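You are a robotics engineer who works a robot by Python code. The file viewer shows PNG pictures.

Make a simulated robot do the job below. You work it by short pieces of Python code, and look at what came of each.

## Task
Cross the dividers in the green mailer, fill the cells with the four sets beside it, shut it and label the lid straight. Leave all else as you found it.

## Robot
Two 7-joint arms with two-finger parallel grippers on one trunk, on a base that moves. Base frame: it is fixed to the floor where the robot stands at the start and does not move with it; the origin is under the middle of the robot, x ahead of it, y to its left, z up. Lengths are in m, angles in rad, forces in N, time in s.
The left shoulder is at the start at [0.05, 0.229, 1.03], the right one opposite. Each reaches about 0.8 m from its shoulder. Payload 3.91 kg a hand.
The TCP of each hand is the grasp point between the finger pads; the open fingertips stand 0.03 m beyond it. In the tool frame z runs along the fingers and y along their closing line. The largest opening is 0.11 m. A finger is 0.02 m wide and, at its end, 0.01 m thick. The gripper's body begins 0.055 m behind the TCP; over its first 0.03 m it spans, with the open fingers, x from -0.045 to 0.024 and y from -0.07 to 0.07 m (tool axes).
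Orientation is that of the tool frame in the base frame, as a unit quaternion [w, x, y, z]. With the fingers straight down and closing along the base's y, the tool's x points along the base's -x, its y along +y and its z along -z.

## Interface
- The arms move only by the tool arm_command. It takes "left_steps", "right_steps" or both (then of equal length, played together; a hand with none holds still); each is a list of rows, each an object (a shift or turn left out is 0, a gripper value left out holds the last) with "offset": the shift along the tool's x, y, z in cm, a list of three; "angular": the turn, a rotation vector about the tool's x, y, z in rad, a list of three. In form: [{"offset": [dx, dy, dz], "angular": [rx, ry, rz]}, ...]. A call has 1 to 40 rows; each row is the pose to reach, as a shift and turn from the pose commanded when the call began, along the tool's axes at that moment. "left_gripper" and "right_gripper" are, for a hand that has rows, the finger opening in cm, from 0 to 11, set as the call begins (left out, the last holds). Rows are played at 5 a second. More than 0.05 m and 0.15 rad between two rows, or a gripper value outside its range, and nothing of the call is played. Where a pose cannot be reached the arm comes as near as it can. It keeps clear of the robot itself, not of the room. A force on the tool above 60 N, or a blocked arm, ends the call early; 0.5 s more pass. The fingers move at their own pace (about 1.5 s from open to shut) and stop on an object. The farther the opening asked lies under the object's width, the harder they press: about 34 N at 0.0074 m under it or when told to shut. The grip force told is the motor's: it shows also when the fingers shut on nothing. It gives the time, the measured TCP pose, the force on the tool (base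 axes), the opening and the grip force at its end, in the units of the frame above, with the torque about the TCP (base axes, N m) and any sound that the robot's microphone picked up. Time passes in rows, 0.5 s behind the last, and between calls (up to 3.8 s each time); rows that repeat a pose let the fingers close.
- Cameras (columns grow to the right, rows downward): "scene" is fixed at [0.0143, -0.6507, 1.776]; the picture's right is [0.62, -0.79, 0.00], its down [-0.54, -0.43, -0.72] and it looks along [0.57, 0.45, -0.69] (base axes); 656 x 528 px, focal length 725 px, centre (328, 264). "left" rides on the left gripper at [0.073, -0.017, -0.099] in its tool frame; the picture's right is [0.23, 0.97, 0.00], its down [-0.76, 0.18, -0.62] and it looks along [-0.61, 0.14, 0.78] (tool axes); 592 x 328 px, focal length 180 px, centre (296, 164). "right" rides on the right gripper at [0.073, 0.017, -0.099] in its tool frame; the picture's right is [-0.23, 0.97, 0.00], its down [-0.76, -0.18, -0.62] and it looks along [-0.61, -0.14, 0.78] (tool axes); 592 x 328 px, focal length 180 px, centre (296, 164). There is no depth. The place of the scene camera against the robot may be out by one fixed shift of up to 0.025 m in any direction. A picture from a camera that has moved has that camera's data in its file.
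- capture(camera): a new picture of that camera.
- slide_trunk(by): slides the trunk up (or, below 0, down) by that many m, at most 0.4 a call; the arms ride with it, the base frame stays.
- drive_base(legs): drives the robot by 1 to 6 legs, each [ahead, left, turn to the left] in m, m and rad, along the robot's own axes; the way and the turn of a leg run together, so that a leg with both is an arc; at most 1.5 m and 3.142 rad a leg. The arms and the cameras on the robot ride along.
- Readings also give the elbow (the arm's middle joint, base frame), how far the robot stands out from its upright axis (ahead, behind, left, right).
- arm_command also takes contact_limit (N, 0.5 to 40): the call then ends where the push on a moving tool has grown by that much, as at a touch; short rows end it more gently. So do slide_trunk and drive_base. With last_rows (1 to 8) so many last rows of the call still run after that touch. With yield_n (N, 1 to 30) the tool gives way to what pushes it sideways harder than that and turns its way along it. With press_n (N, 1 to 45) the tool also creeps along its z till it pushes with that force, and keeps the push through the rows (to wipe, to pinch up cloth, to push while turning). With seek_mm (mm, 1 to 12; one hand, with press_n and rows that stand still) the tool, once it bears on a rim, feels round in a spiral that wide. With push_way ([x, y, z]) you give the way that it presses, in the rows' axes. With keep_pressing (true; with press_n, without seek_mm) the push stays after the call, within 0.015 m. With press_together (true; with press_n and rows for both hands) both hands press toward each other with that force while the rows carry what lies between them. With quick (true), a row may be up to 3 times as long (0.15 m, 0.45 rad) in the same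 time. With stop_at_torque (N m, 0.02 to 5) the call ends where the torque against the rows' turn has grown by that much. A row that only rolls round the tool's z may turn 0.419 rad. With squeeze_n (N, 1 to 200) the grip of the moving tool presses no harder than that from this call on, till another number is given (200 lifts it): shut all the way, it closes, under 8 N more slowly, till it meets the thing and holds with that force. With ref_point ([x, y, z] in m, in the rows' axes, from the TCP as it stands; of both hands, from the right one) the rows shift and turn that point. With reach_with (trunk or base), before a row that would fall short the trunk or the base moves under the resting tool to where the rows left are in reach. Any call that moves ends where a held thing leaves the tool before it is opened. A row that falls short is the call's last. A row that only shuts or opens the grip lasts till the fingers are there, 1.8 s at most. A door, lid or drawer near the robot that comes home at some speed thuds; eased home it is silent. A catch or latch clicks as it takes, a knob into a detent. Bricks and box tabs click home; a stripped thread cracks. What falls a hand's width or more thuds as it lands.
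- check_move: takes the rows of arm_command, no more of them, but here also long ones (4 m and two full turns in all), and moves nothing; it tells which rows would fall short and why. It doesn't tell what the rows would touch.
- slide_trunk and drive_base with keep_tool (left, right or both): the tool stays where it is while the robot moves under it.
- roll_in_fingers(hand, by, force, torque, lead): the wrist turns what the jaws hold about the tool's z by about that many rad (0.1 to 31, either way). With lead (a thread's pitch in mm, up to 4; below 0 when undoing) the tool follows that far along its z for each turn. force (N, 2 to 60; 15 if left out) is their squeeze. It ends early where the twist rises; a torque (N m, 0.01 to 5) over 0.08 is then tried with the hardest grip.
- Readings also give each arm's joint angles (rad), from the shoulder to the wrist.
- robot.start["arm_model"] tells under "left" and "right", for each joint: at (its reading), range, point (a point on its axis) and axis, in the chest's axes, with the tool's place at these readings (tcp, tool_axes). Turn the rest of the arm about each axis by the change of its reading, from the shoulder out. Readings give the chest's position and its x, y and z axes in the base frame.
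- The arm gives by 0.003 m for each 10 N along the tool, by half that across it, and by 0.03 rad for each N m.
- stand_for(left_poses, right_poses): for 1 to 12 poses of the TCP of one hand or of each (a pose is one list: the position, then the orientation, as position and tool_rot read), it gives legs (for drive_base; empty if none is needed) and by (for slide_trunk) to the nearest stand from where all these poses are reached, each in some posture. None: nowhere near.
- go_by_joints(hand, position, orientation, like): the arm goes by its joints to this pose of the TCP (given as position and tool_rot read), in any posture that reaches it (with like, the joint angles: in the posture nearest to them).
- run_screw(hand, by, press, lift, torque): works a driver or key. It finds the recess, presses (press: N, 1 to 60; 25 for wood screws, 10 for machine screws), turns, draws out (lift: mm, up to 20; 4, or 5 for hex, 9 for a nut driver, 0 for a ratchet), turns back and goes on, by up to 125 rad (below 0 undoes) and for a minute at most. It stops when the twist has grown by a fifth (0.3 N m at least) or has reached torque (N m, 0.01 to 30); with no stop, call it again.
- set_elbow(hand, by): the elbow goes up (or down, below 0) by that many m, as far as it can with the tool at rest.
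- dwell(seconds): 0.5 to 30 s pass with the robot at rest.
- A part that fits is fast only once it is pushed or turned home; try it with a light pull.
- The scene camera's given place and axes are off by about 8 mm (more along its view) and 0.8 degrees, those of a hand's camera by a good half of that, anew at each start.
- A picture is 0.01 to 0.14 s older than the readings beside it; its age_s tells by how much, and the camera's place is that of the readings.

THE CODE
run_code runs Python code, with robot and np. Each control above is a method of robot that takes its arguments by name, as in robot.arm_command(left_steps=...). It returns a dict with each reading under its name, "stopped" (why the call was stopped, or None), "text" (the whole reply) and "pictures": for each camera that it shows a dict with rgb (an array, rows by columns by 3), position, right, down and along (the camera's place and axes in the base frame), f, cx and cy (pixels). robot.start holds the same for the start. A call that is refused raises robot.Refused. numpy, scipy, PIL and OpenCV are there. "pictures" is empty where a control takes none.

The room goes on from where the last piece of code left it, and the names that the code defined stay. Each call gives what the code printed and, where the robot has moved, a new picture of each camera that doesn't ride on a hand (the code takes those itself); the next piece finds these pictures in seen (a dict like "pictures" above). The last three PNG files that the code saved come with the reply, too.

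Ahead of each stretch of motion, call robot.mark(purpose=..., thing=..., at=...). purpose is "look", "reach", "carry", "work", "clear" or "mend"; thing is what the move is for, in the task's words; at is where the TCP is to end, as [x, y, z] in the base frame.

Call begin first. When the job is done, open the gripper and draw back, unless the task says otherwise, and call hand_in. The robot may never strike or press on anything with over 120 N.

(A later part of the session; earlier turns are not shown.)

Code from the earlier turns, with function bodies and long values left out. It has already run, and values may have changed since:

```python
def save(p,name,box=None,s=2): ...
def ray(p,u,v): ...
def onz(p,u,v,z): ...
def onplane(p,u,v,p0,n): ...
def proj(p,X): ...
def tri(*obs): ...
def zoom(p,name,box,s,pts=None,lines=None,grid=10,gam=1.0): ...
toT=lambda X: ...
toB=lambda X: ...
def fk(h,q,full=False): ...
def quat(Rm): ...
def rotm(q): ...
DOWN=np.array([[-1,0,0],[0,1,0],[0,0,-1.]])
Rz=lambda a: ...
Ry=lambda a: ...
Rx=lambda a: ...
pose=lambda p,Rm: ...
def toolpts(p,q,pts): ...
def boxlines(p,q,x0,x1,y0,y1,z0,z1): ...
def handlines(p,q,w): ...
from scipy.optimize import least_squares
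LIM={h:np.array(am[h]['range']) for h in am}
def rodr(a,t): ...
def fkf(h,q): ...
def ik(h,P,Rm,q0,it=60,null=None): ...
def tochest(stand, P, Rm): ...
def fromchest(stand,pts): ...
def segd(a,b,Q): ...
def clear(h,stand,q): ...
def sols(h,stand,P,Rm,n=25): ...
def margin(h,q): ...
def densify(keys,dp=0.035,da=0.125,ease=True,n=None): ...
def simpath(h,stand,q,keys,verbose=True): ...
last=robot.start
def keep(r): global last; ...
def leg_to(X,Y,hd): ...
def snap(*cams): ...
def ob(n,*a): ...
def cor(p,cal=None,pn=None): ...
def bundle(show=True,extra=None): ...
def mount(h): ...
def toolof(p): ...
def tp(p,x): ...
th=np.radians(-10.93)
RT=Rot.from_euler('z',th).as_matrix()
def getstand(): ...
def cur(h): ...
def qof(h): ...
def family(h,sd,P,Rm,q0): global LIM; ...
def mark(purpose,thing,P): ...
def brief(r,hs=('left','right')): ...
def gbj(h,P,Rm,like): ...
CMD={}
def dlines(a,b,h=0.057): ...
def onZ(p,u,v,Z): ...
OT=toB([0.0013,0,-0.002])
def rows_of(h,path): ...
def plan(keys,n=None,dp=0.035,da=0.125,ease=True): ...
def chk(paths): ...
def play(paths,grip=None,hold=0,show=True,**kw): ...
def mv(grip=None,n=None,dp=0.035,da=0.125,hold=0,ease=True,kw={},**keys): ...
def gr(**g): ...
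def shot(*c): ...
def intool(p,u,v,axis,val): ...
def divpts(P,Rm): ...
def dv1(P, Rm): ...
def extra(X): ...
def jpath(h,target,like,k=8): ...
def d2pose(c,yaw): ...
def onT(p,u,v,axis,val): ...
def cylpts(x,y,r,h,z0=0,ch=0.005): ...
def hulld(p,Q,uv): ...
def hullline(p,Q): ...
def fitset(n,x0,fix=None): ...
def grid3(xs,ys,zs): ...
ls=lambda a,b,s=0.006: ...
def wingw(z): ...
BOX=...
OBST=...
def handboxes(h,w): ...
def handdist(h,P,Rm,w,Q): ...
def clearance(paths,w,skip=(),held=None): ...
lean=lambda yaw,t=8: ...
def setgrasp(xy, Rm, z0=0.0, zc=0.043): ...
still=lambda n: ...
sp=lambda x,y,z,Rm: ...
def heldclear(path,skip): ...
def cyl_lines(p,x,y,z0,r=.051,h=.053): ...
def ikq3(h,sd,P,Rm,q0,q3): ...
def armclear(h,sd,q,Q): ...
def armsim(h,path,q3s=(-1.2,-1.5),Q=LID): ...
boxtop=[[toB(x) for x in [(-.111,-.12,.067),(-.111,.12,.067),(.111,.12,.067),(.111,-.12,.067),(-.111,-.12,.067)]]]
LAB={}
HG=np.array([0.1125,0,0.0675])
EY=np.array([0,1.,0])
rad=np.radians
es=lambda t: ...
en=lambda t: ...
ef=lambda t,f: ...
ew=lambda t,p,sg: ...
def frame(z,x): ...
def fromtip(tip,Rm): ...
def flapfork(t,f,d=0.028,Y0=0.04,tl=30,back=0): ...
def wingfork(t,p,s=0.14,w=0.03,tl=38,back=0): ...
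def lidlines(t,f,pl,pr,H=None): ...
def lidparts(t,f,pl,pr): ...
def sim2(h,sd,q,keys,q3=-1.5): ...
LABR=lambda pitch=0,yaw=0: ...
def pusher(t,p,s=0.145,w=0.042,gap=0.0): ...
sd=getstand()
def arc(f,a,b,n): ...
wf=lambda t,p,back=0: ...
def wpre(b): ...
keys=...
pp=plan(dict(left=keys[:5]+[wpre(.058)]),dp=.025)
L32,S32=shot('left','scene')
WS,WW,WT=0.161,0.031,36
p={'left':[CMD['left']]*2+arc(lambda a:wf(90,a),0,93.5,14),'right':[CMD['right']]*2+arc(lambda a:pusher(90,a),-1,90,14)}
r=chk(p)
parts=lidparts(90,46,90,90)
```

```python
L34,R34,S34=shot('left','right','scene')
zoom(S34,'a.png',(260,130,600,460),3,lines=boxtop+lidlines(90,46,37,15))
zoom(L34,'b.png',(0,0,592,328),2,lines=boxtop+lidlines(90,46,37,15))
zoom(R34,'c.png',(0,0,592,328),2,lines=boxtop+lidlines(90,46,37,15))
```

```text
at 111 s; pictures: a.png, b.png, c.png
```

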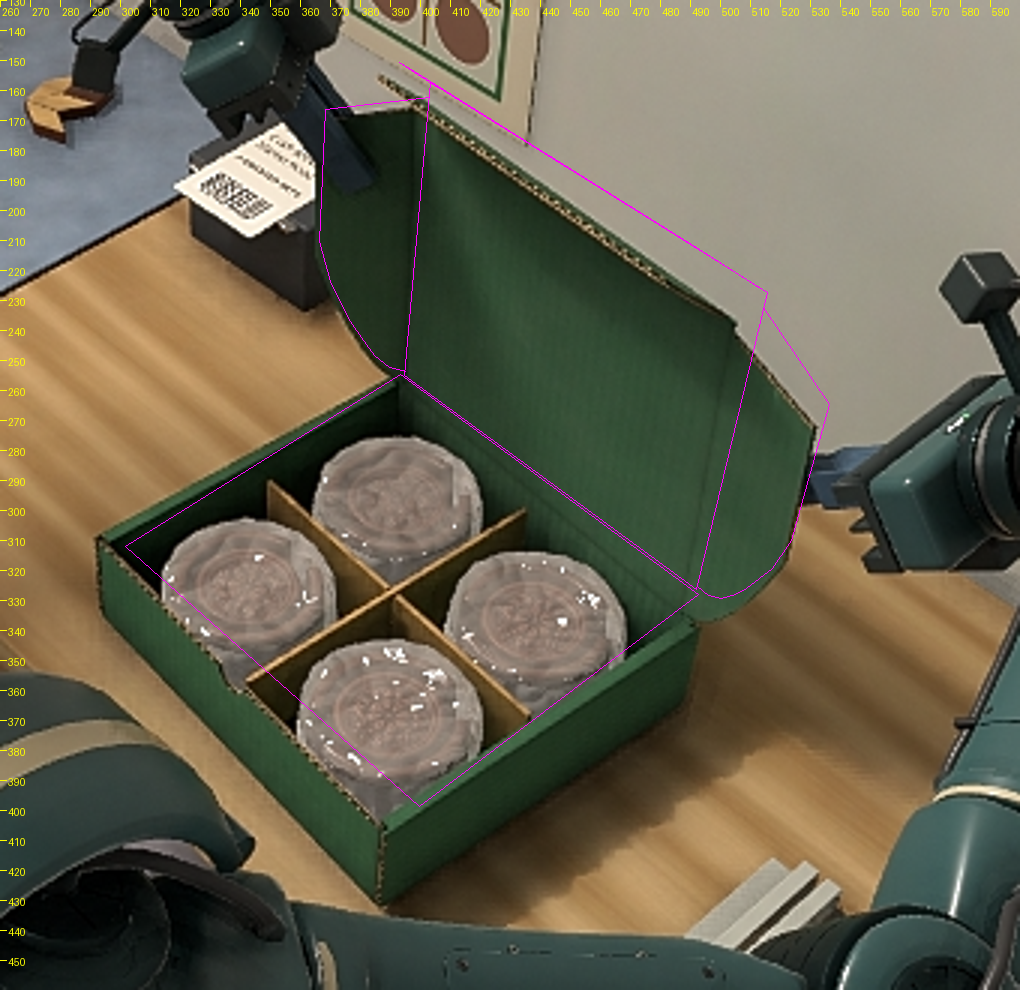

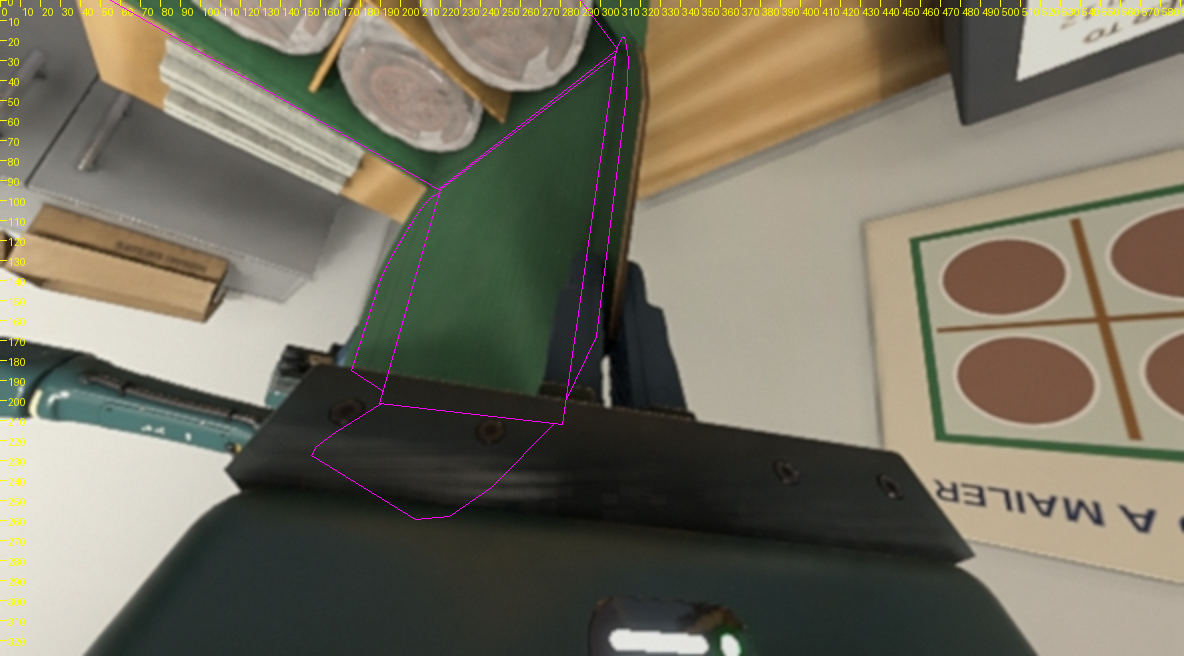

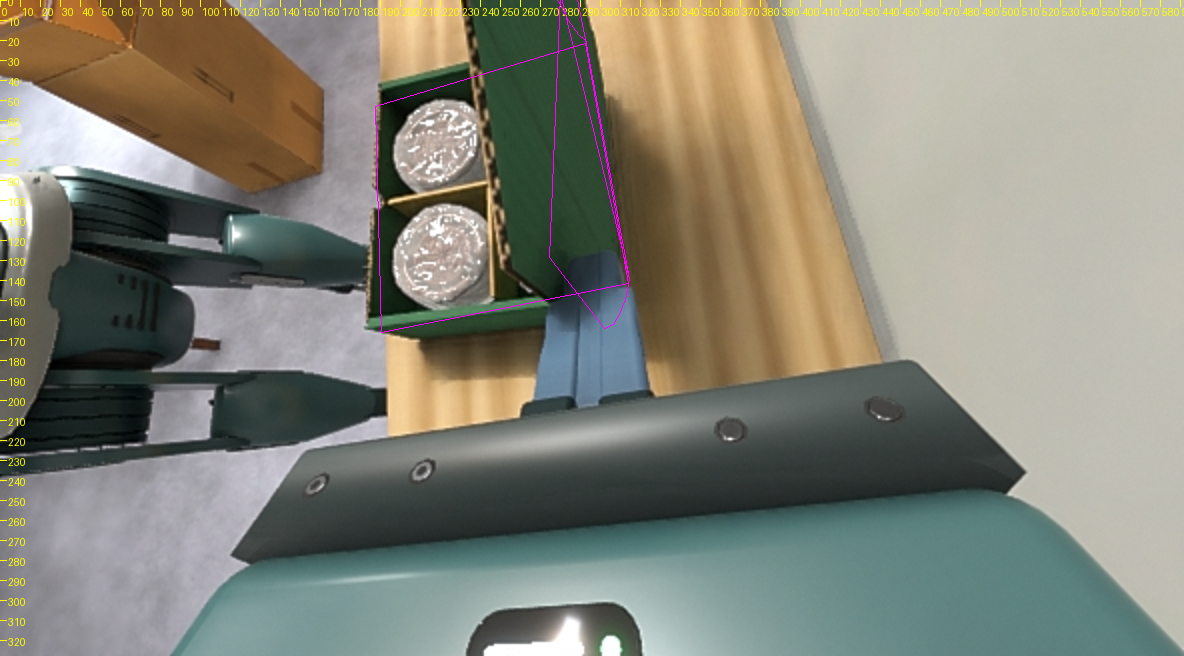

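```python
def outer(dx=0,dy=0,a=0):
    T=lambda x,y,z:toB(Rz(a)@np.array([x,y,z])+[dx,dy,0])
    c=[(-.114,.1295),(-.114,-.1295),(.114,-.1295),(.114,.1295)]
    Ls=[[T(x,y,.067) for x,y in c+c[:1]],[T(x,y,0) for x,y in c[:3]]]
    Ls+=[[T(x,y,0),T(x,y,.067)] for x,y in c[:3]]
    Ls.append([T(x,y,.067) for x,y in [(-.111,.121),(-.111,-.121),(.111,-.121),(.111,.121),(-.111,.121)]])
    return Ls
zoom(cor(S32),'a.png',(280,240,520,445),5,lines=outer())
zoom(S34,'b.png',(280,240,520,445),5)
for n,(u,v,Z) in dict(FLt=(292.5,309.7,.067),FLb=(293.7,334,0),FRb=(387,431.5,0),FRt=(388,406,.067),BRt=(493.5,338,.067),BLt=(392,255,.067)).items(): print(n,onZ(S34,u,v,Z))
```

```text
FLt [-0.1085  0.1451  0.067 ]
FLb [-0.1074  0.1477  0.    ]
FRb [-0.1255 -0.1099  0.    ]
FRt [-0.1258 -0.108   0.067 ]
BRt [ 0.101  -0.1269  0.067 ]
BLt [0.1185 0.1298 0.067 ]
at 111 s; pictures: a.png, b.png
```

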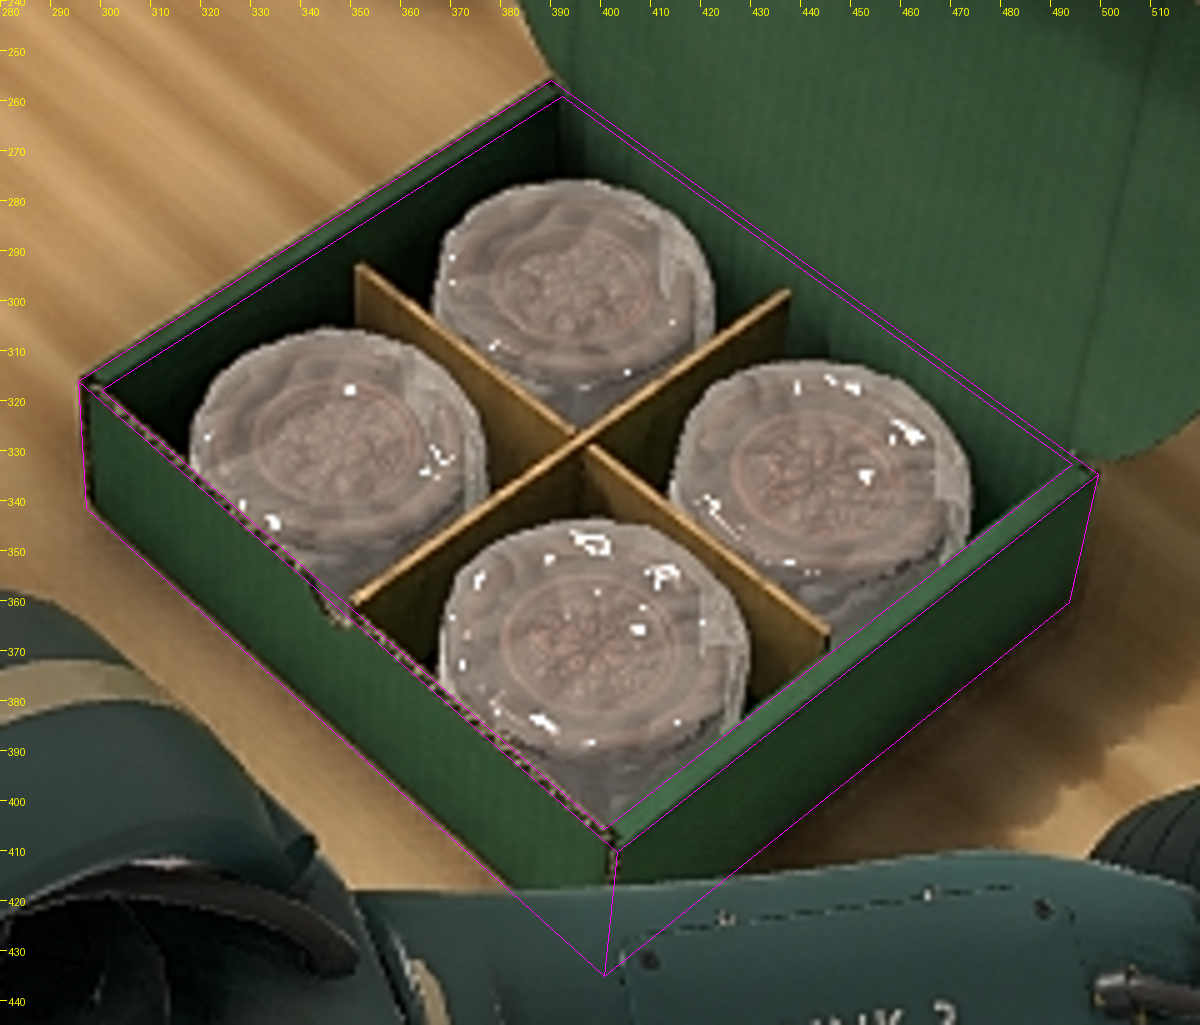

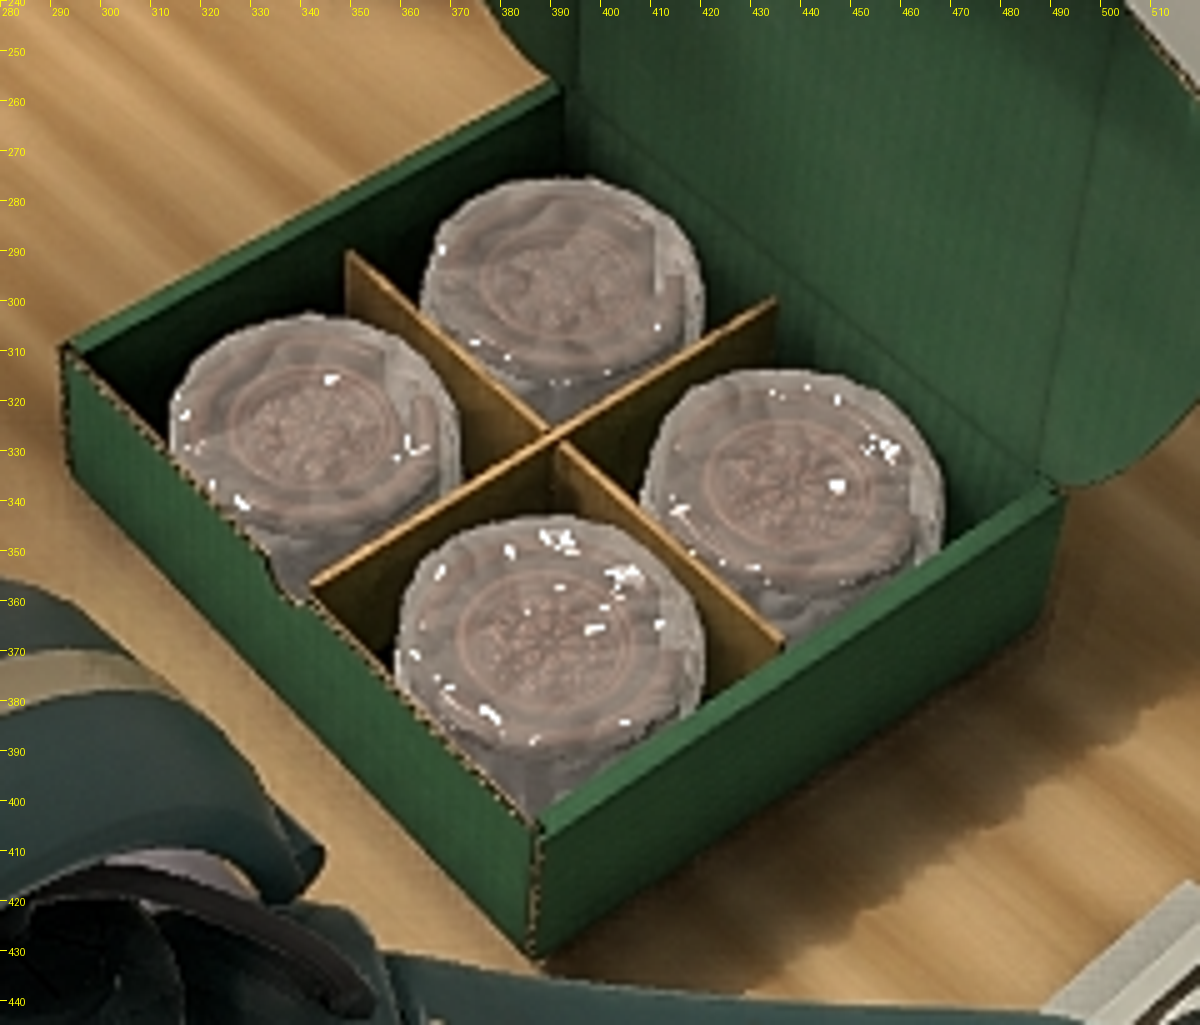

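```python
obs=[((-.114,.1295,.067),(291.8,308.6)),((-.114,.1295,0),(293.6,334.7)),((-.114,-.1295,.067),(388.2,407)),((-.114,-.1295,0),(387,432.5)),((.114,-.1295,.067),(494,338.5)),((.114,-.1295,0),(488.3,363.7)),((.114,.1295,.067),(389.5,255.5))]
def fitbox(p,obs):
    f=lambda x:np.concatenate([proj(cor(p),toB(Rz(x[2])@np.array(X)+[x[0],x[1],0]))-uv for X,uv in obs])
    o=least_squares(f,[0,0,0]); print(o.x,o.fun.round(1)); return o.x
bx=fitbox(S34,obs)
zoom(cor(S34),'a.png',(280,240,520,445),4,lines=outer(*bx))
zoom(cor(R34),'b.png',(160,0,340,200),5,lines=outer(*bx))
zoom(cor(L34),'c.png',(60,0,360,220),4,lines=outer(*bx))
brief(last)
```

```text
[-0.0043  0.0102 -3.948 ] [-0.4  0.6 -0.5 -0.1  0.7  0.7 -0.1  0.  -0.7 -0.4 -0.7 -0.1  1.8 -0.9]
t 110.8 stopped: stopped in row 10 (left hand): the held thing left the tool; the commanded pose is now the measured one
left P [0.084  0.1562 0.253 ] z [ 0.36  -0.46  -0.812] x [-0.489  0.648 -0.584] F [ 0.7  2.1 -0.3] T [-0.02 -0.01 -0.06] w 0.0054 ff 1.6 
    q [ 1.48  0.8  -1.44  1.57  1.62 -1.03 -0.2 ] elb [-0.22  0.43  0.39]
right P [ 0.0991 -0.182   0.2238] z [-0.001  0.766 -0.643] x [0.004 0.643 0.766] F [-0.  -0.3 -0.3] T [ 0.04 -0.02 -0.03] w 0.0 ff 26.7 
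    q [ 1.14  0.61 -0.89  1.06 -1.26  1.46 -1.24] elb [-0.19 -0.4   0.3 ]
  >> left joints allow a turn about the tool's z of: [2.793, -3.142]
  >> right joints allow a turn about the tool's z of: [4.363, -1.745]
  >> stopped in row 10 (left hand): the held thing left the tool; the commanded pose is now the measured one
chestZ 0.4051
at 111 s; pictures: a.png, b.png, c.png
```

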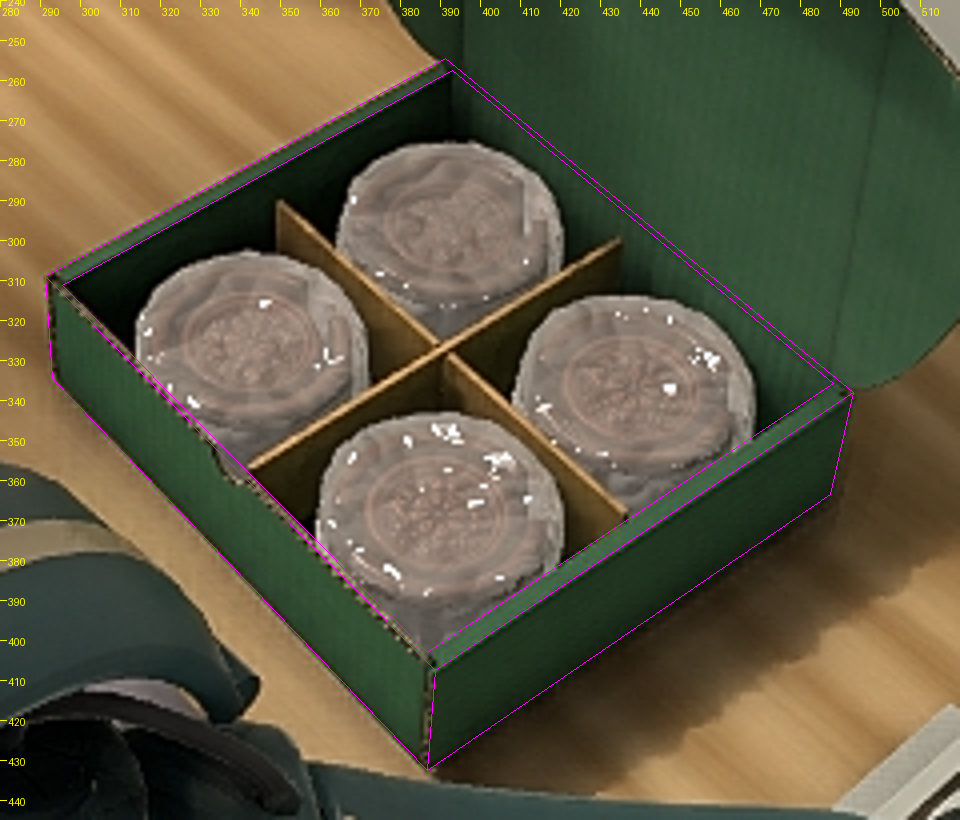

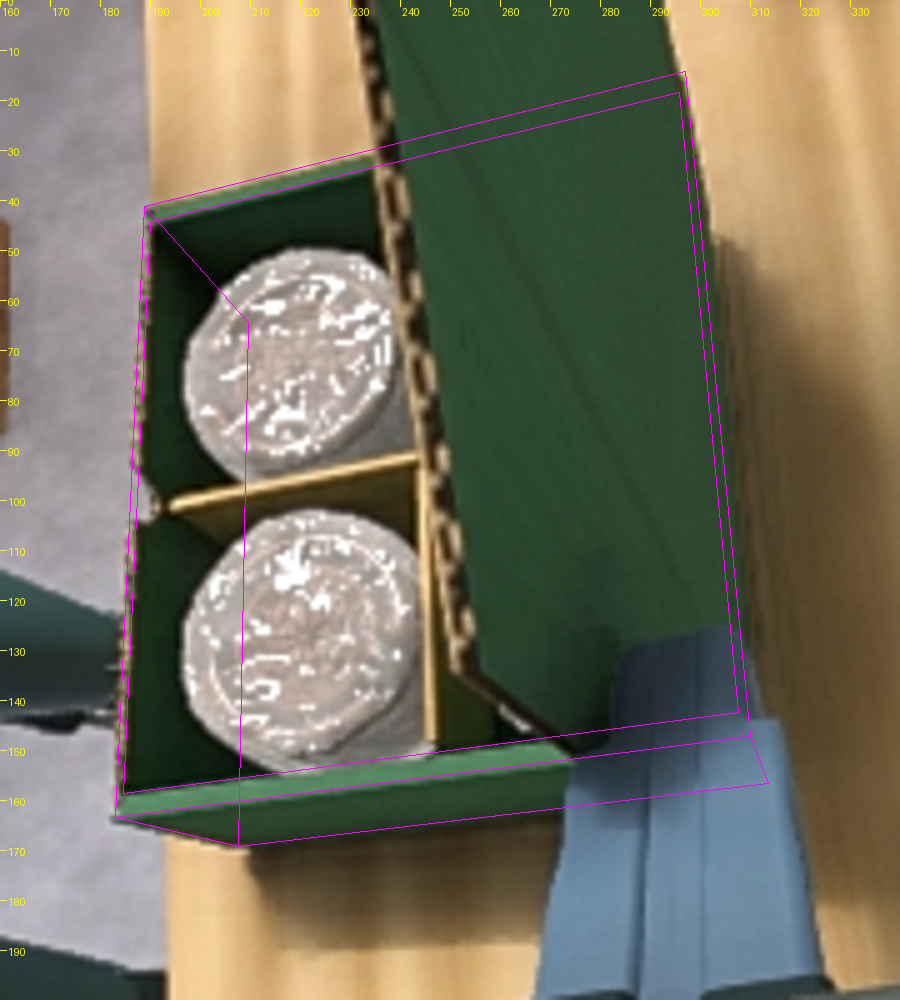

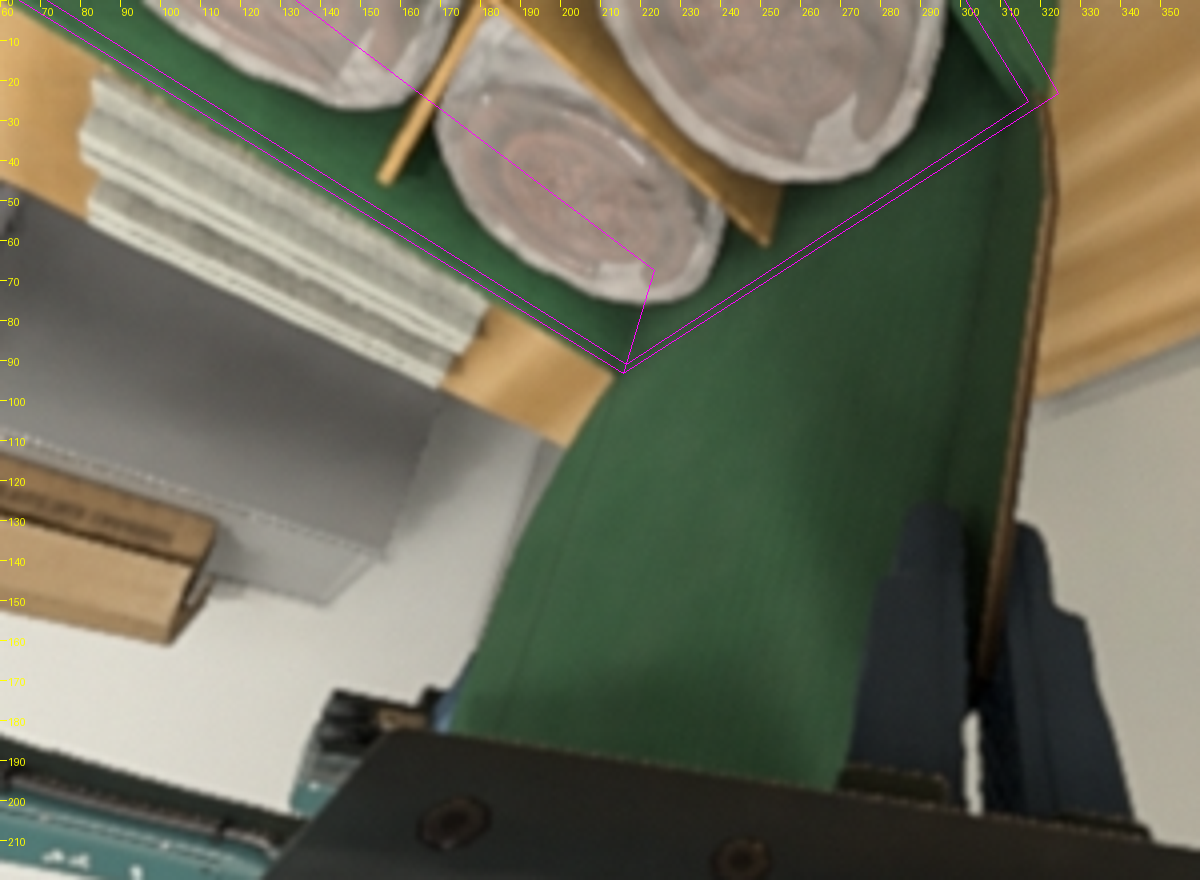

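```python
OT0,RT0,th0=OT.copy(),RT.copy(),th
def reframe(dx,dy,a):
    "move the working frame onto the box's new pose"
    global OT,RT,th,sd
    A=Rz(a); t=np.array([dx,dy,0.])
    cv=lambda X:(np.array(X)-t)@A
    for h in CMD: CMD[h]=(cv(CMD[h][0]),A.T@CMD[h][1])
    for k in OBST:
        if k.lower() not in ('box','lid','cross'): OBST[k]=cv(OBST[k])
    OT=toB(t); RT=RT@A; th=th+rad(a); sd=getstand()
print(OBST.keys(), {k:v for k,v in LAB.items()})
for n in 'R3 L4 R11 L11 R12 L12 R13 L13 R15 L15 R16 L16 R17 L17 R19 R20 R21 R22 R23 L27 L28 L29 L30 L31 L32 L33'.split():
    rd=globals()[n].get('rd')
    if rd: print(n,rd['t'],[(np.round(RT.T@np.array(rd[h+'_ft_force']),1),rd[h+'_gripper_width']) for h in ('left','right')])
```

```text
dict_keys(['lid', 'box', 'cross', 'rack', 'disp', 'wall', 'A', 'D', 'B', 'C']) {'FR': array([0.1346, 0.2831, 0.0731]), 'FL': array([0.1342, 0.3605, 0.0737]), 'BR': array([0.2572, 0.2887, 0.0722]), 'BL': array([0.2432, 0.3592, 0.0797]), 'dFR': array([0.169 , 0.2643, 0.0724]), 'dFL': array([0.1649, 0.38  , 0.0729]), 'dBL': array([0.2729, 0.3826, 0.0738]), 'dBR': array([0.2668, 0.2617, 0.0768])}
R3 11.6 [(array([-0.7, -0.1,  0.1]), 0.1098), (array([0.1, 0.7, 1.2]), 0.0023)]
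L4 16.8 [(array([-0.5,  0.7,  0.1]), 0.0306), (array([-1. ,  1.3,  0.6]), 0.0023)]
R11 41.0 [(array([-0.2, -0.4,  0. ]), 0.1097), (array([0.7, 0.6, 0.3]), 0.1096)]
L11 41.0 [(array([-0.2, -0.4,  0. ]), 0.1097), (array([0.7, 0.6, 0.3]), 0.1096)]
R12 43.5 [(array([0.1, 0. , 0.3]), 0.1003), (array([ 0.5, -0. ,  1. ]), 0.1)]
L12 43.5 [(array([0.1, 0. , 0.3]), 0.1003), (array([ 0.5, -0. ,  1. ]), 0.1)]
R13 46.4 [(array([-0.4,  1. , -1.9]), 0.1003), (array([-0.2,  0.5, -1.3]), 0.1)]
L13 46.4 [(array([-0.4,  1. , -1.9]), 0.1003), (array([-0.2,  0.5, -1.3]), 0.1)]
R15 53.7 [(array([ 0.7, -0.3, -1.2]), 0.1051), (array([-0.9, -0.8, -1.4]), 0.1)]
L15 53.7 [(array([ 0.7, -0.3, -1.2]), 0.1051), (array([-0.9, -0.8, -1.4]), 0.1)]
R16 57.1 [(array([ 0.4, -0.5, -1.1]), 0.1098), (array([ 0.5, -1.5,  0.4]), 0.1)]
L16 57.1 [(array([ 0.4, -0.5, -1.1]), 0.1098), (array([ 0.5, -1.5,  0.4]), 0.1)]
R17 61.8 [(array([-0.1, -1.2, -1.2]), 0.0997), (array([ 0.2,  0.6, -0.2]), 0.1051)]
L17 61.8 [(array([-0.1, -1.2, -1.2]), 0.0997), (array([ 0.2,  0.6, -0.2]), 0.1051)]
R19 72.9 [(array([ 0.1,  0.3, -0.6]), 0.1048), (array([0.1, 1. , 0.4]), 0.1051)]
R20 75.5 [(array([ 0.1,  0.4, -0.3]), 0.1048), (array([ 0. ,  0. , -0.8]), 0.1103)]
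R21 77.3 [(array([-0.5, -0.1, -0.4]), 0.1048), (array([-1. ,  0.2,  1. ]), 0.1103)]
R22 78.3 [(array([-0.4,  0.2, -0.7]), 0.1048), (array([ 0.4,  0.2, -0.3]), 0.1)]
R23 83.1 [(array([0.1, 0.7, 0.2]), 0.1048), (array([ 0.2,  0.4, -2.2]), 0.1)]
L27 94.3 [(array([-0.1, -0.1,  0.2]), 0.0261), (array([-0.5,  0.3, -0.8]), 0.0)]
L28 99.3 [(array([-1.4,  0.3,  2.8]), 0.0052), (array([-0.1, -0.5,  0.6]), 0.0)]
L29 100.8 [(array([-1. , -0.5,  3.1]), 0.0051), (array([-0.1, -0.2,  0.2]), 0.0)]
L30 101.8 [(array([ 0. , -1.1,  2.6]), 0.0558), (array([-0.3,  0.1, -1. ]), 0.0)]
L31 102.8 [(array([-1.1,  0.5,  3.4]), 0.0056), (array([-0.2,  0.2, -0.7]), 0.0)]
L32 107.1 [(array([ 0.6, -0.6, -0.4]), 0.0237), (array([-0.3,  0.5,  0.2]), 0.0)]
L33 110.8 [(array([ 0.7,  2.1, -0.3]), 0.0054), (array([-0. , -0.3, -0.3]), 0.0)]
at 111 s; pictures: none, as the robot has not moved
```

```python
for k in 'ABCD': OBST.pop(k)
LAB0={k:toB(v) for k,v in LAB.items()}
reframe(*bx); LAB={k:toT(v) for k,v in LAB0.items()}
print(OT,np.degrees(th),sd,LAB)
for h in CMD: print(h,CMD[h][0],CMD[h][0]+.03*CMD[h][1][:,2],CMD[h][1].T.round(3))
zoom(cor(S34),'a.png',(350,140,560,350),5,lines=lidlines(90,46,37,22))
zoom(cor(R34),'b.png',(200,0,340,200),5,lines=lidlines(90,46,37,22))
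zoom(cor(L34),'c.png',(150,0,360,220),5,lines=lidlines(90,46,37,22))
```

```text
[ 0.7371 -0.2176  0.78  ] -14.877989637912005 (np.float64(-0.4832004314046575), np.float64(-0.052765930552149815), np.float64(4.564749325557187), np.float64(0.4051)) {'FR': array([0.1198, 0.2818, 0.0731]), 'FL': array([0.1141, 0.359 , 0.0737]), 'BR': array([0.2417, 0.2958, 0.0722]), 'BL': array([0.2228, 0.3652, 0.0797]), 'dFR': array([0.1554, 0.2655, 0.0724]), 'dFL': array([0.1433, 0.3805, 0.0729]), 'dBL': array([0.2509, 0.3906, 0.0738]), 'dBR': array([0.2531, 0.2696, 0.0768])}
right [ 0.1164 -0.1846  0.2238] [ 0.1147 -0.1617  0.2045] [[-0.041  0.642  0.766]
 [ 0.998  0.068 -0.004]
 [-0.054  0.764 -0.643]]
left [0.078  0.1517 0.253 ] [0.0898 0.1387 0.2287] [[-0.532  0.613 -0.584]
 [ 0.751  0.66   0.009]
 [ 0.391 -0.434 -0.812]]
at 111 s; pictures: a.png, b.png, c.png
```

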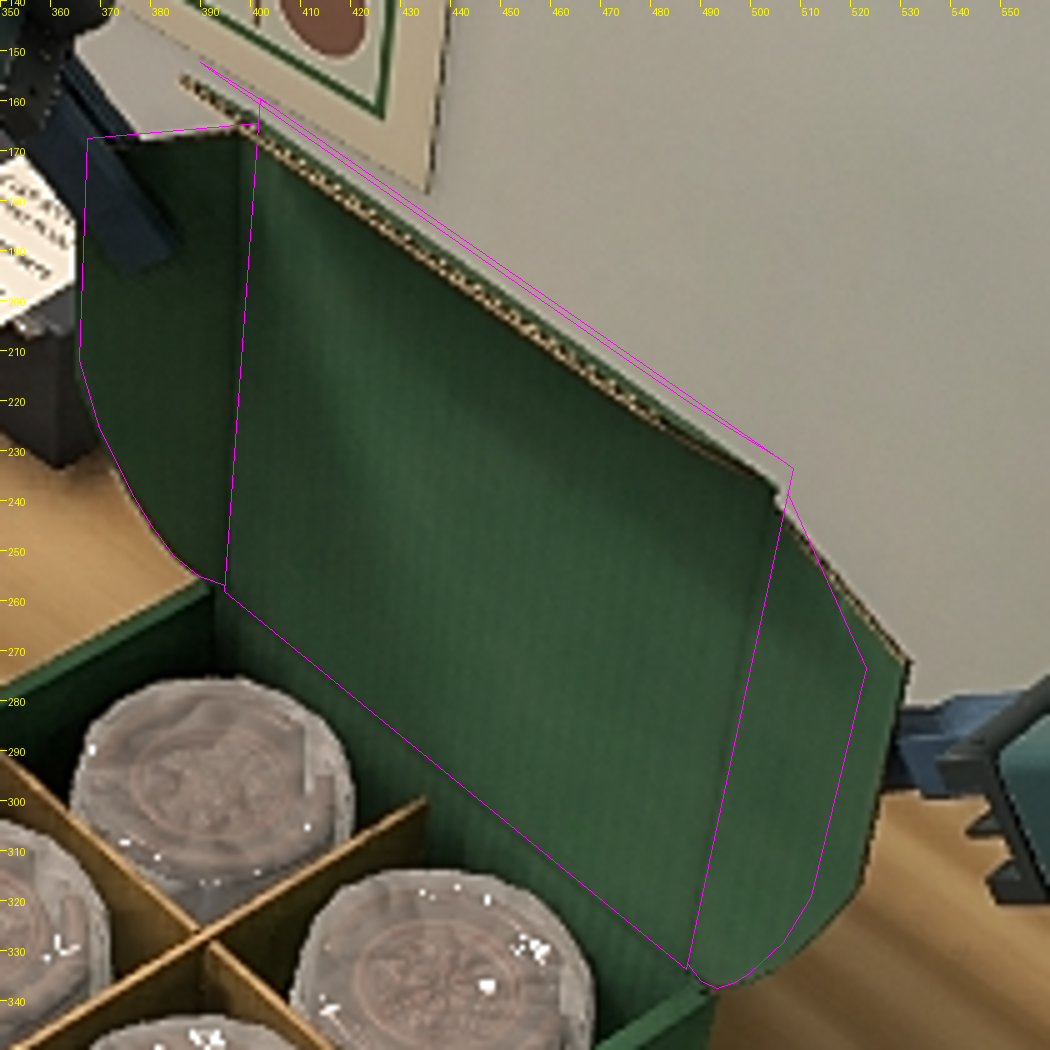

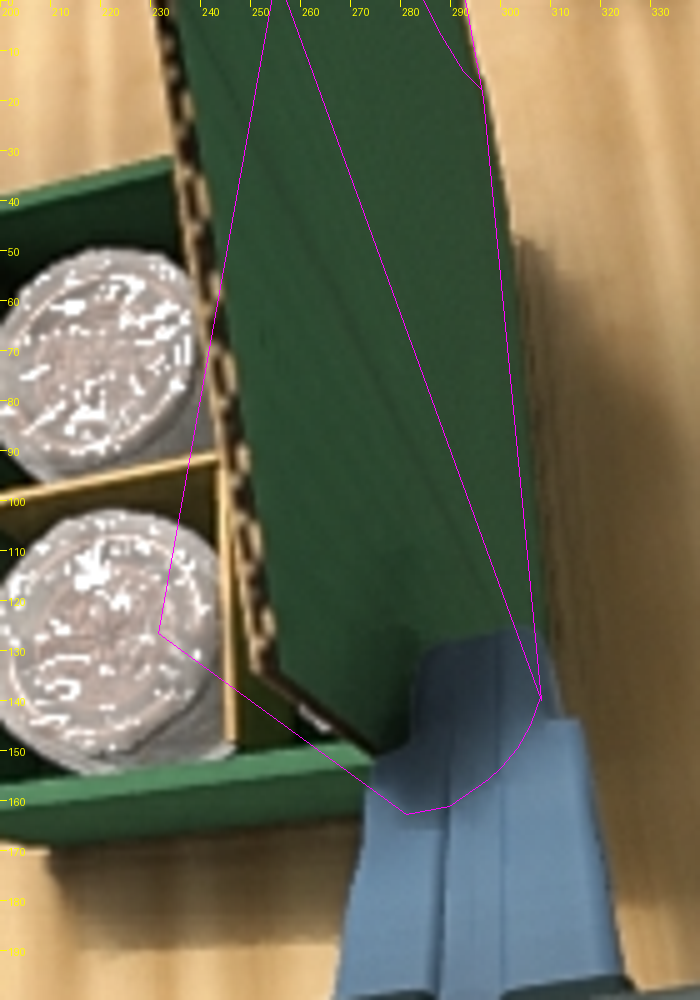

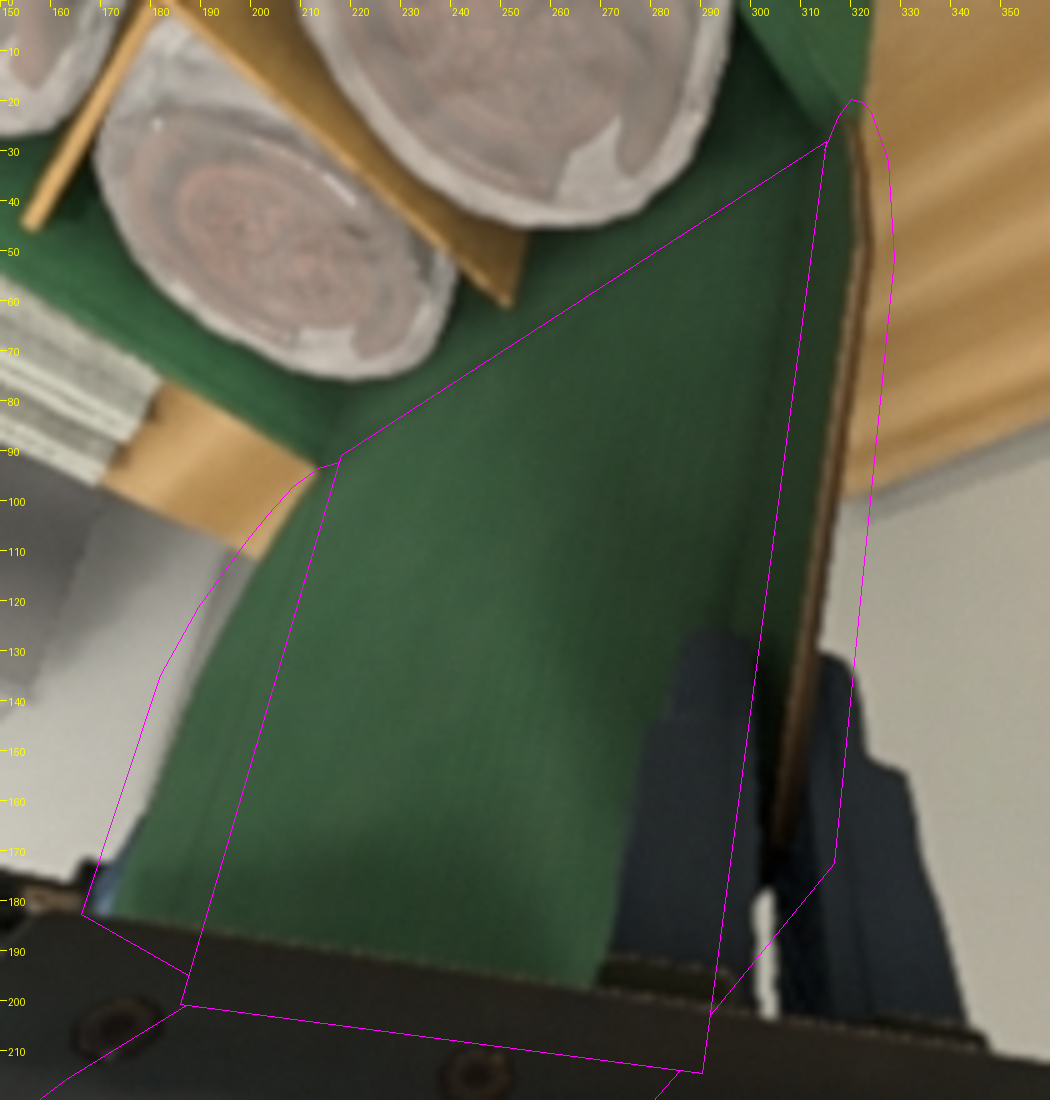

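```python
def rfork(t,p,s=0.161,w=0.031,tl=45,back=0,up=True):
    e=ew(t,p,-1); z=-(np.cos(rad(tl))*es(t)+np.sin(rad(tl))*e); x=np.cos(rad(tl))*e-np.sin(rad(tl))*es(t)
    return fromtip(HG+s*es(t)-0.1173*EY+(w+back)*e,frame(z,-x if up else x))
print(LIM['right'].round(2).tolist(),LIM['left'].round(2).tolist())
for tl in (50,36,26):
  for q3 in (-0.9,-1.5):
    print('tl',tl,'q3',q3)
    sim2('right',sd,qof('right'),[('p5',rfork(90,5,tl=tl)),('p45',rfork(90,45,tl=tl)),('p70',rfork(90,70,tl=tl)),('p93',rfork(90,93,tl=tl)),('t70',rfork(70,93,tl=tl)),('t55',rfork(55,93,tl=tl)),('t45',rfork(45,93,tl=tl))],q3)
```

```text
[[-1.15, 2.97], [-0.4, 2.57], [-2.57, 2.57], [0.03, 2.51], [-2.86, 2.86], [-2.01, 2.01], [-3.0, 3.0]] [[-1.15, 2.97], [-0.4, 2.57], [-2.57, 2.57], [0.03, 2.51], [-2.86, 2.86], [-2.01, 2.01], [-3.0, 3.0]]
tl 50 q3 -0.9
p5       err 0.000 [ 1.13  0.69 -0.92  1.28 -1.29  1.3  -0.99] elb [-0.17 -0.44  0.31] wr [ 0.1  -0.32  0.37]
p45      err 0.000 [ 1.06  0.89 -1.04  1.89 -2.01  0.93  0.23] elb [-0.21 -0.49  0.31] wr [-0.03 -0.26  0.37]
p70      err 0.000 [ 1.07  0.74 -1.1   2.04 -2.53  1.27  0.92] elb [-0.18 -0.46  0.3 ] wr [-0.07 -0.19  0.37]
p93      err 0.000 [ 1.26  0.54 -1.34  1.97 -2.66  1.62  1.41] elb [-0.14 -0.4   0.33] wr [-0.09 -0.11  0.37]
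t70      err 0.006 [ 1.73  0.39 -2.18  2.19 -2.86  1.68  2.22] elb [-0.12 -0.36  0.44] wr [-0.18 -0.11  0.28]
t55      err 0.002 [ 1.76 -0.01 -2.57  2.14 -2.86  1.97  2.73] elb [-0.11 -0.24  0.45] wr [-0.22 -0.11  0.2 ]
t45      err 0.086 [ 1.61 -0.15 -2.57  2.03 -2.86  2.01  2.85] elb [-0.12 -0.2   0.4 ] wr [-0.25 -0.07  0.16]
tl 50 q3 -1.5
p5       err 0.000 [ 1.18  0.72 -1.01  1.28 -1.22  1.25 -1.01] elb [-0.17 -0.45  0.32] wr [ 0.1  -0.32  0.37]
p45      err 0.000 [ 1.32  0.95 -1.37  1.89 -1.96  0.77  0.32] elb [-0.21 -0.5   0.36] wr [-0.03 -0.26  0.37]
p70      err 0.000 [ 1.33  0.8  -1.41  2.04 -2.47  1.15  1.09] elb [-0.18 -0.47  0.35] wr [-0.07 -0.19  0.37]
p93      err 0.000 [ 1.48  0.56 -1.58  1.97 -2.54  1.53  1.57] elb [-0.13 -0.4   0.38] wr [-0.09 -0.11  0.37]
t70      err 0.004 [ 1.73  0.39 -2.19  2.19 -2.86  1.68  2.22] elb [-0.12 -0.36  0.44] wr [-0.18 -0.11  0.28]
t55      err 0.001 [ 1.76 -0.01 -2.57  2.14 -2.86  1.97  2.73] elb [-0.11 -0.24  0.45] wr [-0.22 -0.11  0.2 ]
t45      err 0.086 [ 1.61 -0.15 -2.57  2.03 -2.86  2.01  2.85] elb [-0.12 -0.2   0.4 ] wr [-0.25 -0.07  0.16]
tl 36 q3 -0.9
p5       err 0.000 [ 1.28  0.65 -1.05  1.28 -1.43  1.4  -0.86] elb [-0.15 -0.43  0.34] wr [ 0.1  -0.28  0.41]
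p45      err 0.000 [ 1.24  0.78 -1.13  1.77 -1.89  1.2   0.22] elb [-0.18 -0.46  0.34] wr [-0.   -0.23  0.41]
p70      err 0.000 [ 1.28  0.69 -1.21  1.88 -2.21  1.39  0.85] elb [-0.16 -0.44  0.34] wr [-0.04 -0.17  0.41]
p93      err 0.000 [ 1.4   0.53 -1.36  1.83 -2.3   1.6   1.34] elb [-0.13 -0.39  0.36] wr [-0.05 -0.11  0.41]
t70      err 0.000 [ 1.36  0.58 -1.63  2.17 -2.78  1.67  1.71] elb [-0.14 -0.41  0.35] wr [-0.15 -0.11  0.33]
t55      err 0.005 [ 1.75  0.25 -2.34  2.23 -2.86  1.78  2.43] elb [-0.11 -0.32  0.44] wr [-0.21 -0.11  0.25]
t45      err 0.001 [ 1.71 -0.01 -2.56  2.17 -2.86  1.97  2.74] elb [-0.11 -0.24  0.43] wr [-0.24 -0.11  0.19]
tl 36 q3 -1.5
p5       err 0.000 [ 1.37  0.68 -1.22  1.28 -1.32  1.32 -0.87] elb [-0.15 -0.44  0.36] wr [ 0.1  -0.28  0.41]
p45      err 0.000 [ 1.48  0.83 -1.45  1.77 -1.77  1.02  0.27] elb [-0.18 -0.47  0.39] wr [-0.   -0.23  0.41]
p70      err 0.000 [ 1.53  0.73 -1.52  1.88 -2.1   1.22  0.97] elb [-0.16 -0.45  0.4 ] wr [-0.04 -0.17  0.41]
p93      err 0.000 [ 1.61  0.54 -1.61  1.83 -2.17  1.46  1.46] elb [-0.13 -0.4   0.41] wr [-0.05 -0.11  0.41]
t70      err 0.000 [ 1.56  0.55 -1.83  2.17 -2.68  1.6   1.87] elb [-0.13 -0.4   0.4 ] wr [-0.15 -0.11  0.33]
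t55      err 0.002 [ 1.75  0.25 -2.34  2.23 -2.86  1.77  2.43] elb [-0.11 -0.32  0.44] wr [-0.21 -0.11  0.25]
t45      err 0.000 [ 1.71 -0.01 -2.56  2.17 -2.86  1.97  2.74] elb [-0.11 -0.24  0.43] wr [-0.24 -0.11  0.19]
tl 26 q3 -0.9
p5       err 0.000 [ 1.37  0.59 -1.14  1.25 -1.51  1.49 -0.78] elb [-0.14 -0.41  0.36] wr [ 0.1  -0.24  0.43]
p45      err 0.000 [ 1.35  0.69 -1.2   1.65 -1.81  1.36  0.2 ] elb [-0.16 -0.44  0.36] wr [ 0.02 -0.21  0.43]
p70      err 0.000 [ 1.39  0.62 -1.27  1.74 -2.01  1.47  0.79] elb [-0.14 -0.42  0.36] wr [-0.01 -0.16  0.43]
p93      err 0.000 [ 1.47  0.5  -1.37  1.69 -2.08  1.6   1.27] elb [-0.13 -0.39  0.38] wr [-0.01 -0.11  0.43]
t70      err 0.000 [ 1.42  0.59 -1.56  2.12 -2.52  1.62  1.64] elb [-0.14 -0.41  0.36] wr [-0.13 -0.11  0.36]
t55      err 0.002 [ 1.52  0.5  -1.98  2.26 -2.86  1.71  2.04] elb [-0.13 -0.39  0.38] wr [-0.2  -0.11  0.29]
t45      err 0.003 [ 1.72  0.17 -2.42  2.24 -2.86  1.82  2.55] elb [-0.11 -0.29  0.44] wr [-0.23 -0.11  0.23]
tl 26 q3 -1.5
p5       err 0.000 [ 1.47  0.62 -1.33  1.25 -1.39  1.4  -0.79] elb [-0.14 -0.42  0.38] wr [ 0.1  -0.24  0.43]
p45      err 0.000 [ 1.57  0.73 -1.5   1.65 -1.67  1.2   0.23] elb [-0.16 -0.45  0.41] wr [ 0.02 -0.21  0.43]
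p70      err 0.000 [ 1.61  0.65 -1.56  1.74 -1.87  1.29  0.86] elb [-0.14 -0.43  0.42] wr [-0.01 -0.16  0.43]
p93      err 0.000 [ 1.66  0.51 -1.62  1.69 -1.93  1.44  1.34] elb [-0.13 -0.39  0.43] wr [-0.01 -0.11  0.43]
t70      err 0.000 [ 1.62  0.57 -1.78  2.12 -2.43  1.51  1.78] elb [-0.13 -0.41  0.41] wr [-0.13 -0.11  0.36]
t55      err 0.000 [ 1.53  0.49 -1.99  2.26 -2.86  1.71  2.05] elb [-0.12 -0.39  0.39] wr [-0.2  -0.11  0.29]
t45      err 0.002 [ 1.72  0.17 -2.42  2.24 -2.86  1.82  2.55] elb [-0.11 -0.29  0.44] wr [-0.23 -0.11  0.23]
at 111 s; pictures: none, as the robot has not moved
```

```python
def lidpt(t,p,sg,s,w): return HG+s*es(t)+sg*.1173*EY+w*ew(t,p,sg)
f=lambda x:np.concatenate([proj(cor(S34),toB(lidpt(x[0],x[1],-1,.195,.058)))-(531.5,272.3),(proj(cor(R34),toB(lidpt(x[0],x[1],-1,.195,.058)))-(251.5,134))*.5,proj(cor(S34),toB(lidpt(x[0],0,-1,.222,0)))-(505.3,237.5),proj(cor(S34),toB(lidpt(x[0],0,1,.222,0)))-(400,162.5)])
o=least_squares(f,[88,4]); print(o.x,o.fun.round(1))
print(toT(tri((cor(S34),531.5,272.3),(cor(R34),251.5,134))[0]), lidpt(*o.x,-1,.195,.058))
T0,PR0=o.x
Pc,Rc=CMD['right']
k1=(Pc-0.030*Rc[:,2]+[0.001,0,0],Rc)
k2=rfork(T0,PR0,tl=43,back=0.040); k3=rfork(T0,PR0,tl=40,back=0.016); k4=rfork(T0,PR0,tl=38)
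for k in (k1,k2,k3,k4): print(k[0]+.03*k[1][:,2])
pp=plan(dict(right=[k1,k2,k3,k4]),dp=.014)
chk(pp)
parts=lidparts(T0,46,40,PR0)
for P,Rm in pp['right']: print((P+.03*Rm[:,2]).round(4),{k:round(1000*handdist('right',P,Rm,.024,Q),1) for k,Q in parts.items()})
```

```text
[87.9865  4.0636] [-0.9 -0.2  0.3 -1.2 -0.3 -1.6 -1.4 -1. ]
[ 0.1015 -0.1767  0.263 ] [ 0.1015 -0.1752  0.2622]
[ 0.1174 -0.1846  0.2238]
[ 0.1018 -0.1881  0.2282]
[ 0.1035 -0.1642  0.2283]
[ 0.1046 -0.1482  0.2283]
check 8 rows: every row is in reach
[ 0.1162 -0.1697  0.21  ] {'panel': np.float64(46.9), 'flap': np.float64(88.3), 'wl': np.float64(280.5), 'wr': np.float64(0.0)}
[ 0.1173 -0.1816  0.2193] {'panel': np.float64(58.8), 'flap': np.float64(89.3), 'wl': np.float64(292.5), 'wr': np.float64(1.6)}
[ 0.1156 -0.1855  0.2253] {'panel': np.float64(62.1), 'flap': np.float64(88.0), 'wl': np.float64(296.5), 'wr': np.float64(4.2)}
[ 0.102  -0.1878  0.2282] {'panel': np.float64(64.5), 'flap': np.float64(88.3), 'wl': np.float64(297.7), 'wr': np.float64(13.3)}
[ 0.1024 -0.1801  0.2284] {'panel': np.float64(56.9), 'flap': np.float64(82.3), 'wl': np.float64(289.5), 'wr': np.float64(12.0)}
[ 0.1036 -0.1635  0.2283] {'panel': np.float64(40.6), 'flap': np.float64(69.2), 'wl': np.float64(272.7), 'wr': np.float64(12.0)}
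[ 0.1043 -0.1529  0.2283] {'panel': np.float64(30.4), 'flap': np.float64(60.2), 'wl': np.float64(261.9), 'wr': np.float64(12.0)}
[ 0.1046 -0.1482  0.2283] {'panel': np.float64(26.2), 'flap': np.float64(56.4), 'wl': np.float64(257.1), 'wr': np.float64(12.0)}
at 111 s; pictures: scene
```

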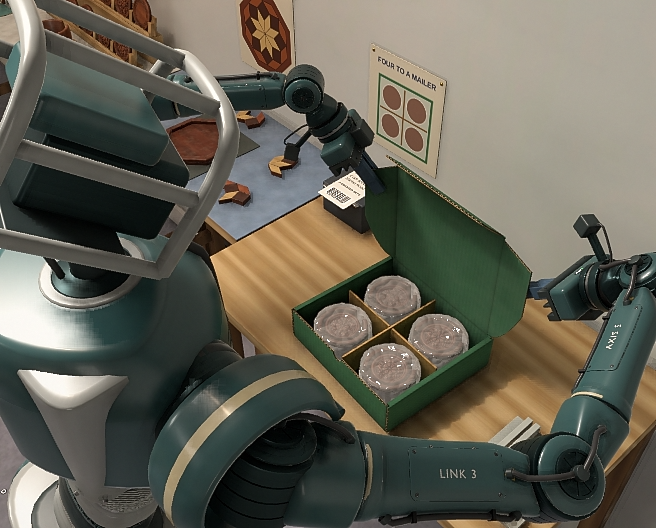

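```python
mark('mend','right side flap of the mailer lid',k4[0])
k2=rfork(T0,PR0,tl=46,back=0.040)
k1=(Pc-0.027*Rc[:,2],Rc)
k2b=(k2[0]+[0.004,0,0],k2[1])
r=mv(right=[k1,k2b],n=4)
r=mv(right=[rfork(T0+.5,PR0-1,tl=43,back=0.036),rfork(T0+.5,PR0-1,tl=40,back=0.018),rfork(T0+.5,PR0-1,tl=37)],n=5,grip=dict(right=2.2),kw=dict(contact_limit=4))
L35,R35,S35=shot('left','right','scene')
zoom(cor(S35),'a.png',(350,140,580,350),4,lines=lidlines(T0,46,40,PR0)+outer())
zoom(cor(R35),'b.png',(180,0,380,220),4,lines=lidlines(T0,46,40,PR0))
```

```text
right dP mm [1.  0.9 1.5] dR [-0.001 -0.003 -0.002]
t 112.0 stopped: None
right P [ 0.1046 -0.2088  0.2505] z [ 0.079  0.717 -0.693] x [0.023 0.694 0.72 ] F [-0.  -0.3  1. ] T [0.01 0.01 0.  ] w 0.0 ff 26.6 
    q [ 1.13  0.76 -0.88  1.3  -1.32  1.37 -1.03] elb [-0.18 -0.46  0.31]
  >> right joints allow a turn about the tool's z of: [4.014, -1.92]
chestZ 0.4051
right dP mm [0.7 0.4 0.7] dR [ 0.003 -0.    -0.004]
t 114.3 stopped: None
right P [ 0.1057 -0.1659  0.253 ] z [ 0.056  0.603 -0.796] x [0.03  0.796 0.605] F [ 0.1 -0.1  0.1] T [-0.01  0.02  0.  ] w 0.0218 ff 0.1 
    q [ 1.23  0.65 -0.98  1.3  -1.45  1.41 -0.89] elb [-0.15 -0.43  0.33]
  >> right joints allow a turn about the tool's z of: [3.84, -2.094]
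chestZ 0.4051
at 114 s; pictures: scene, a.png, b.png
```

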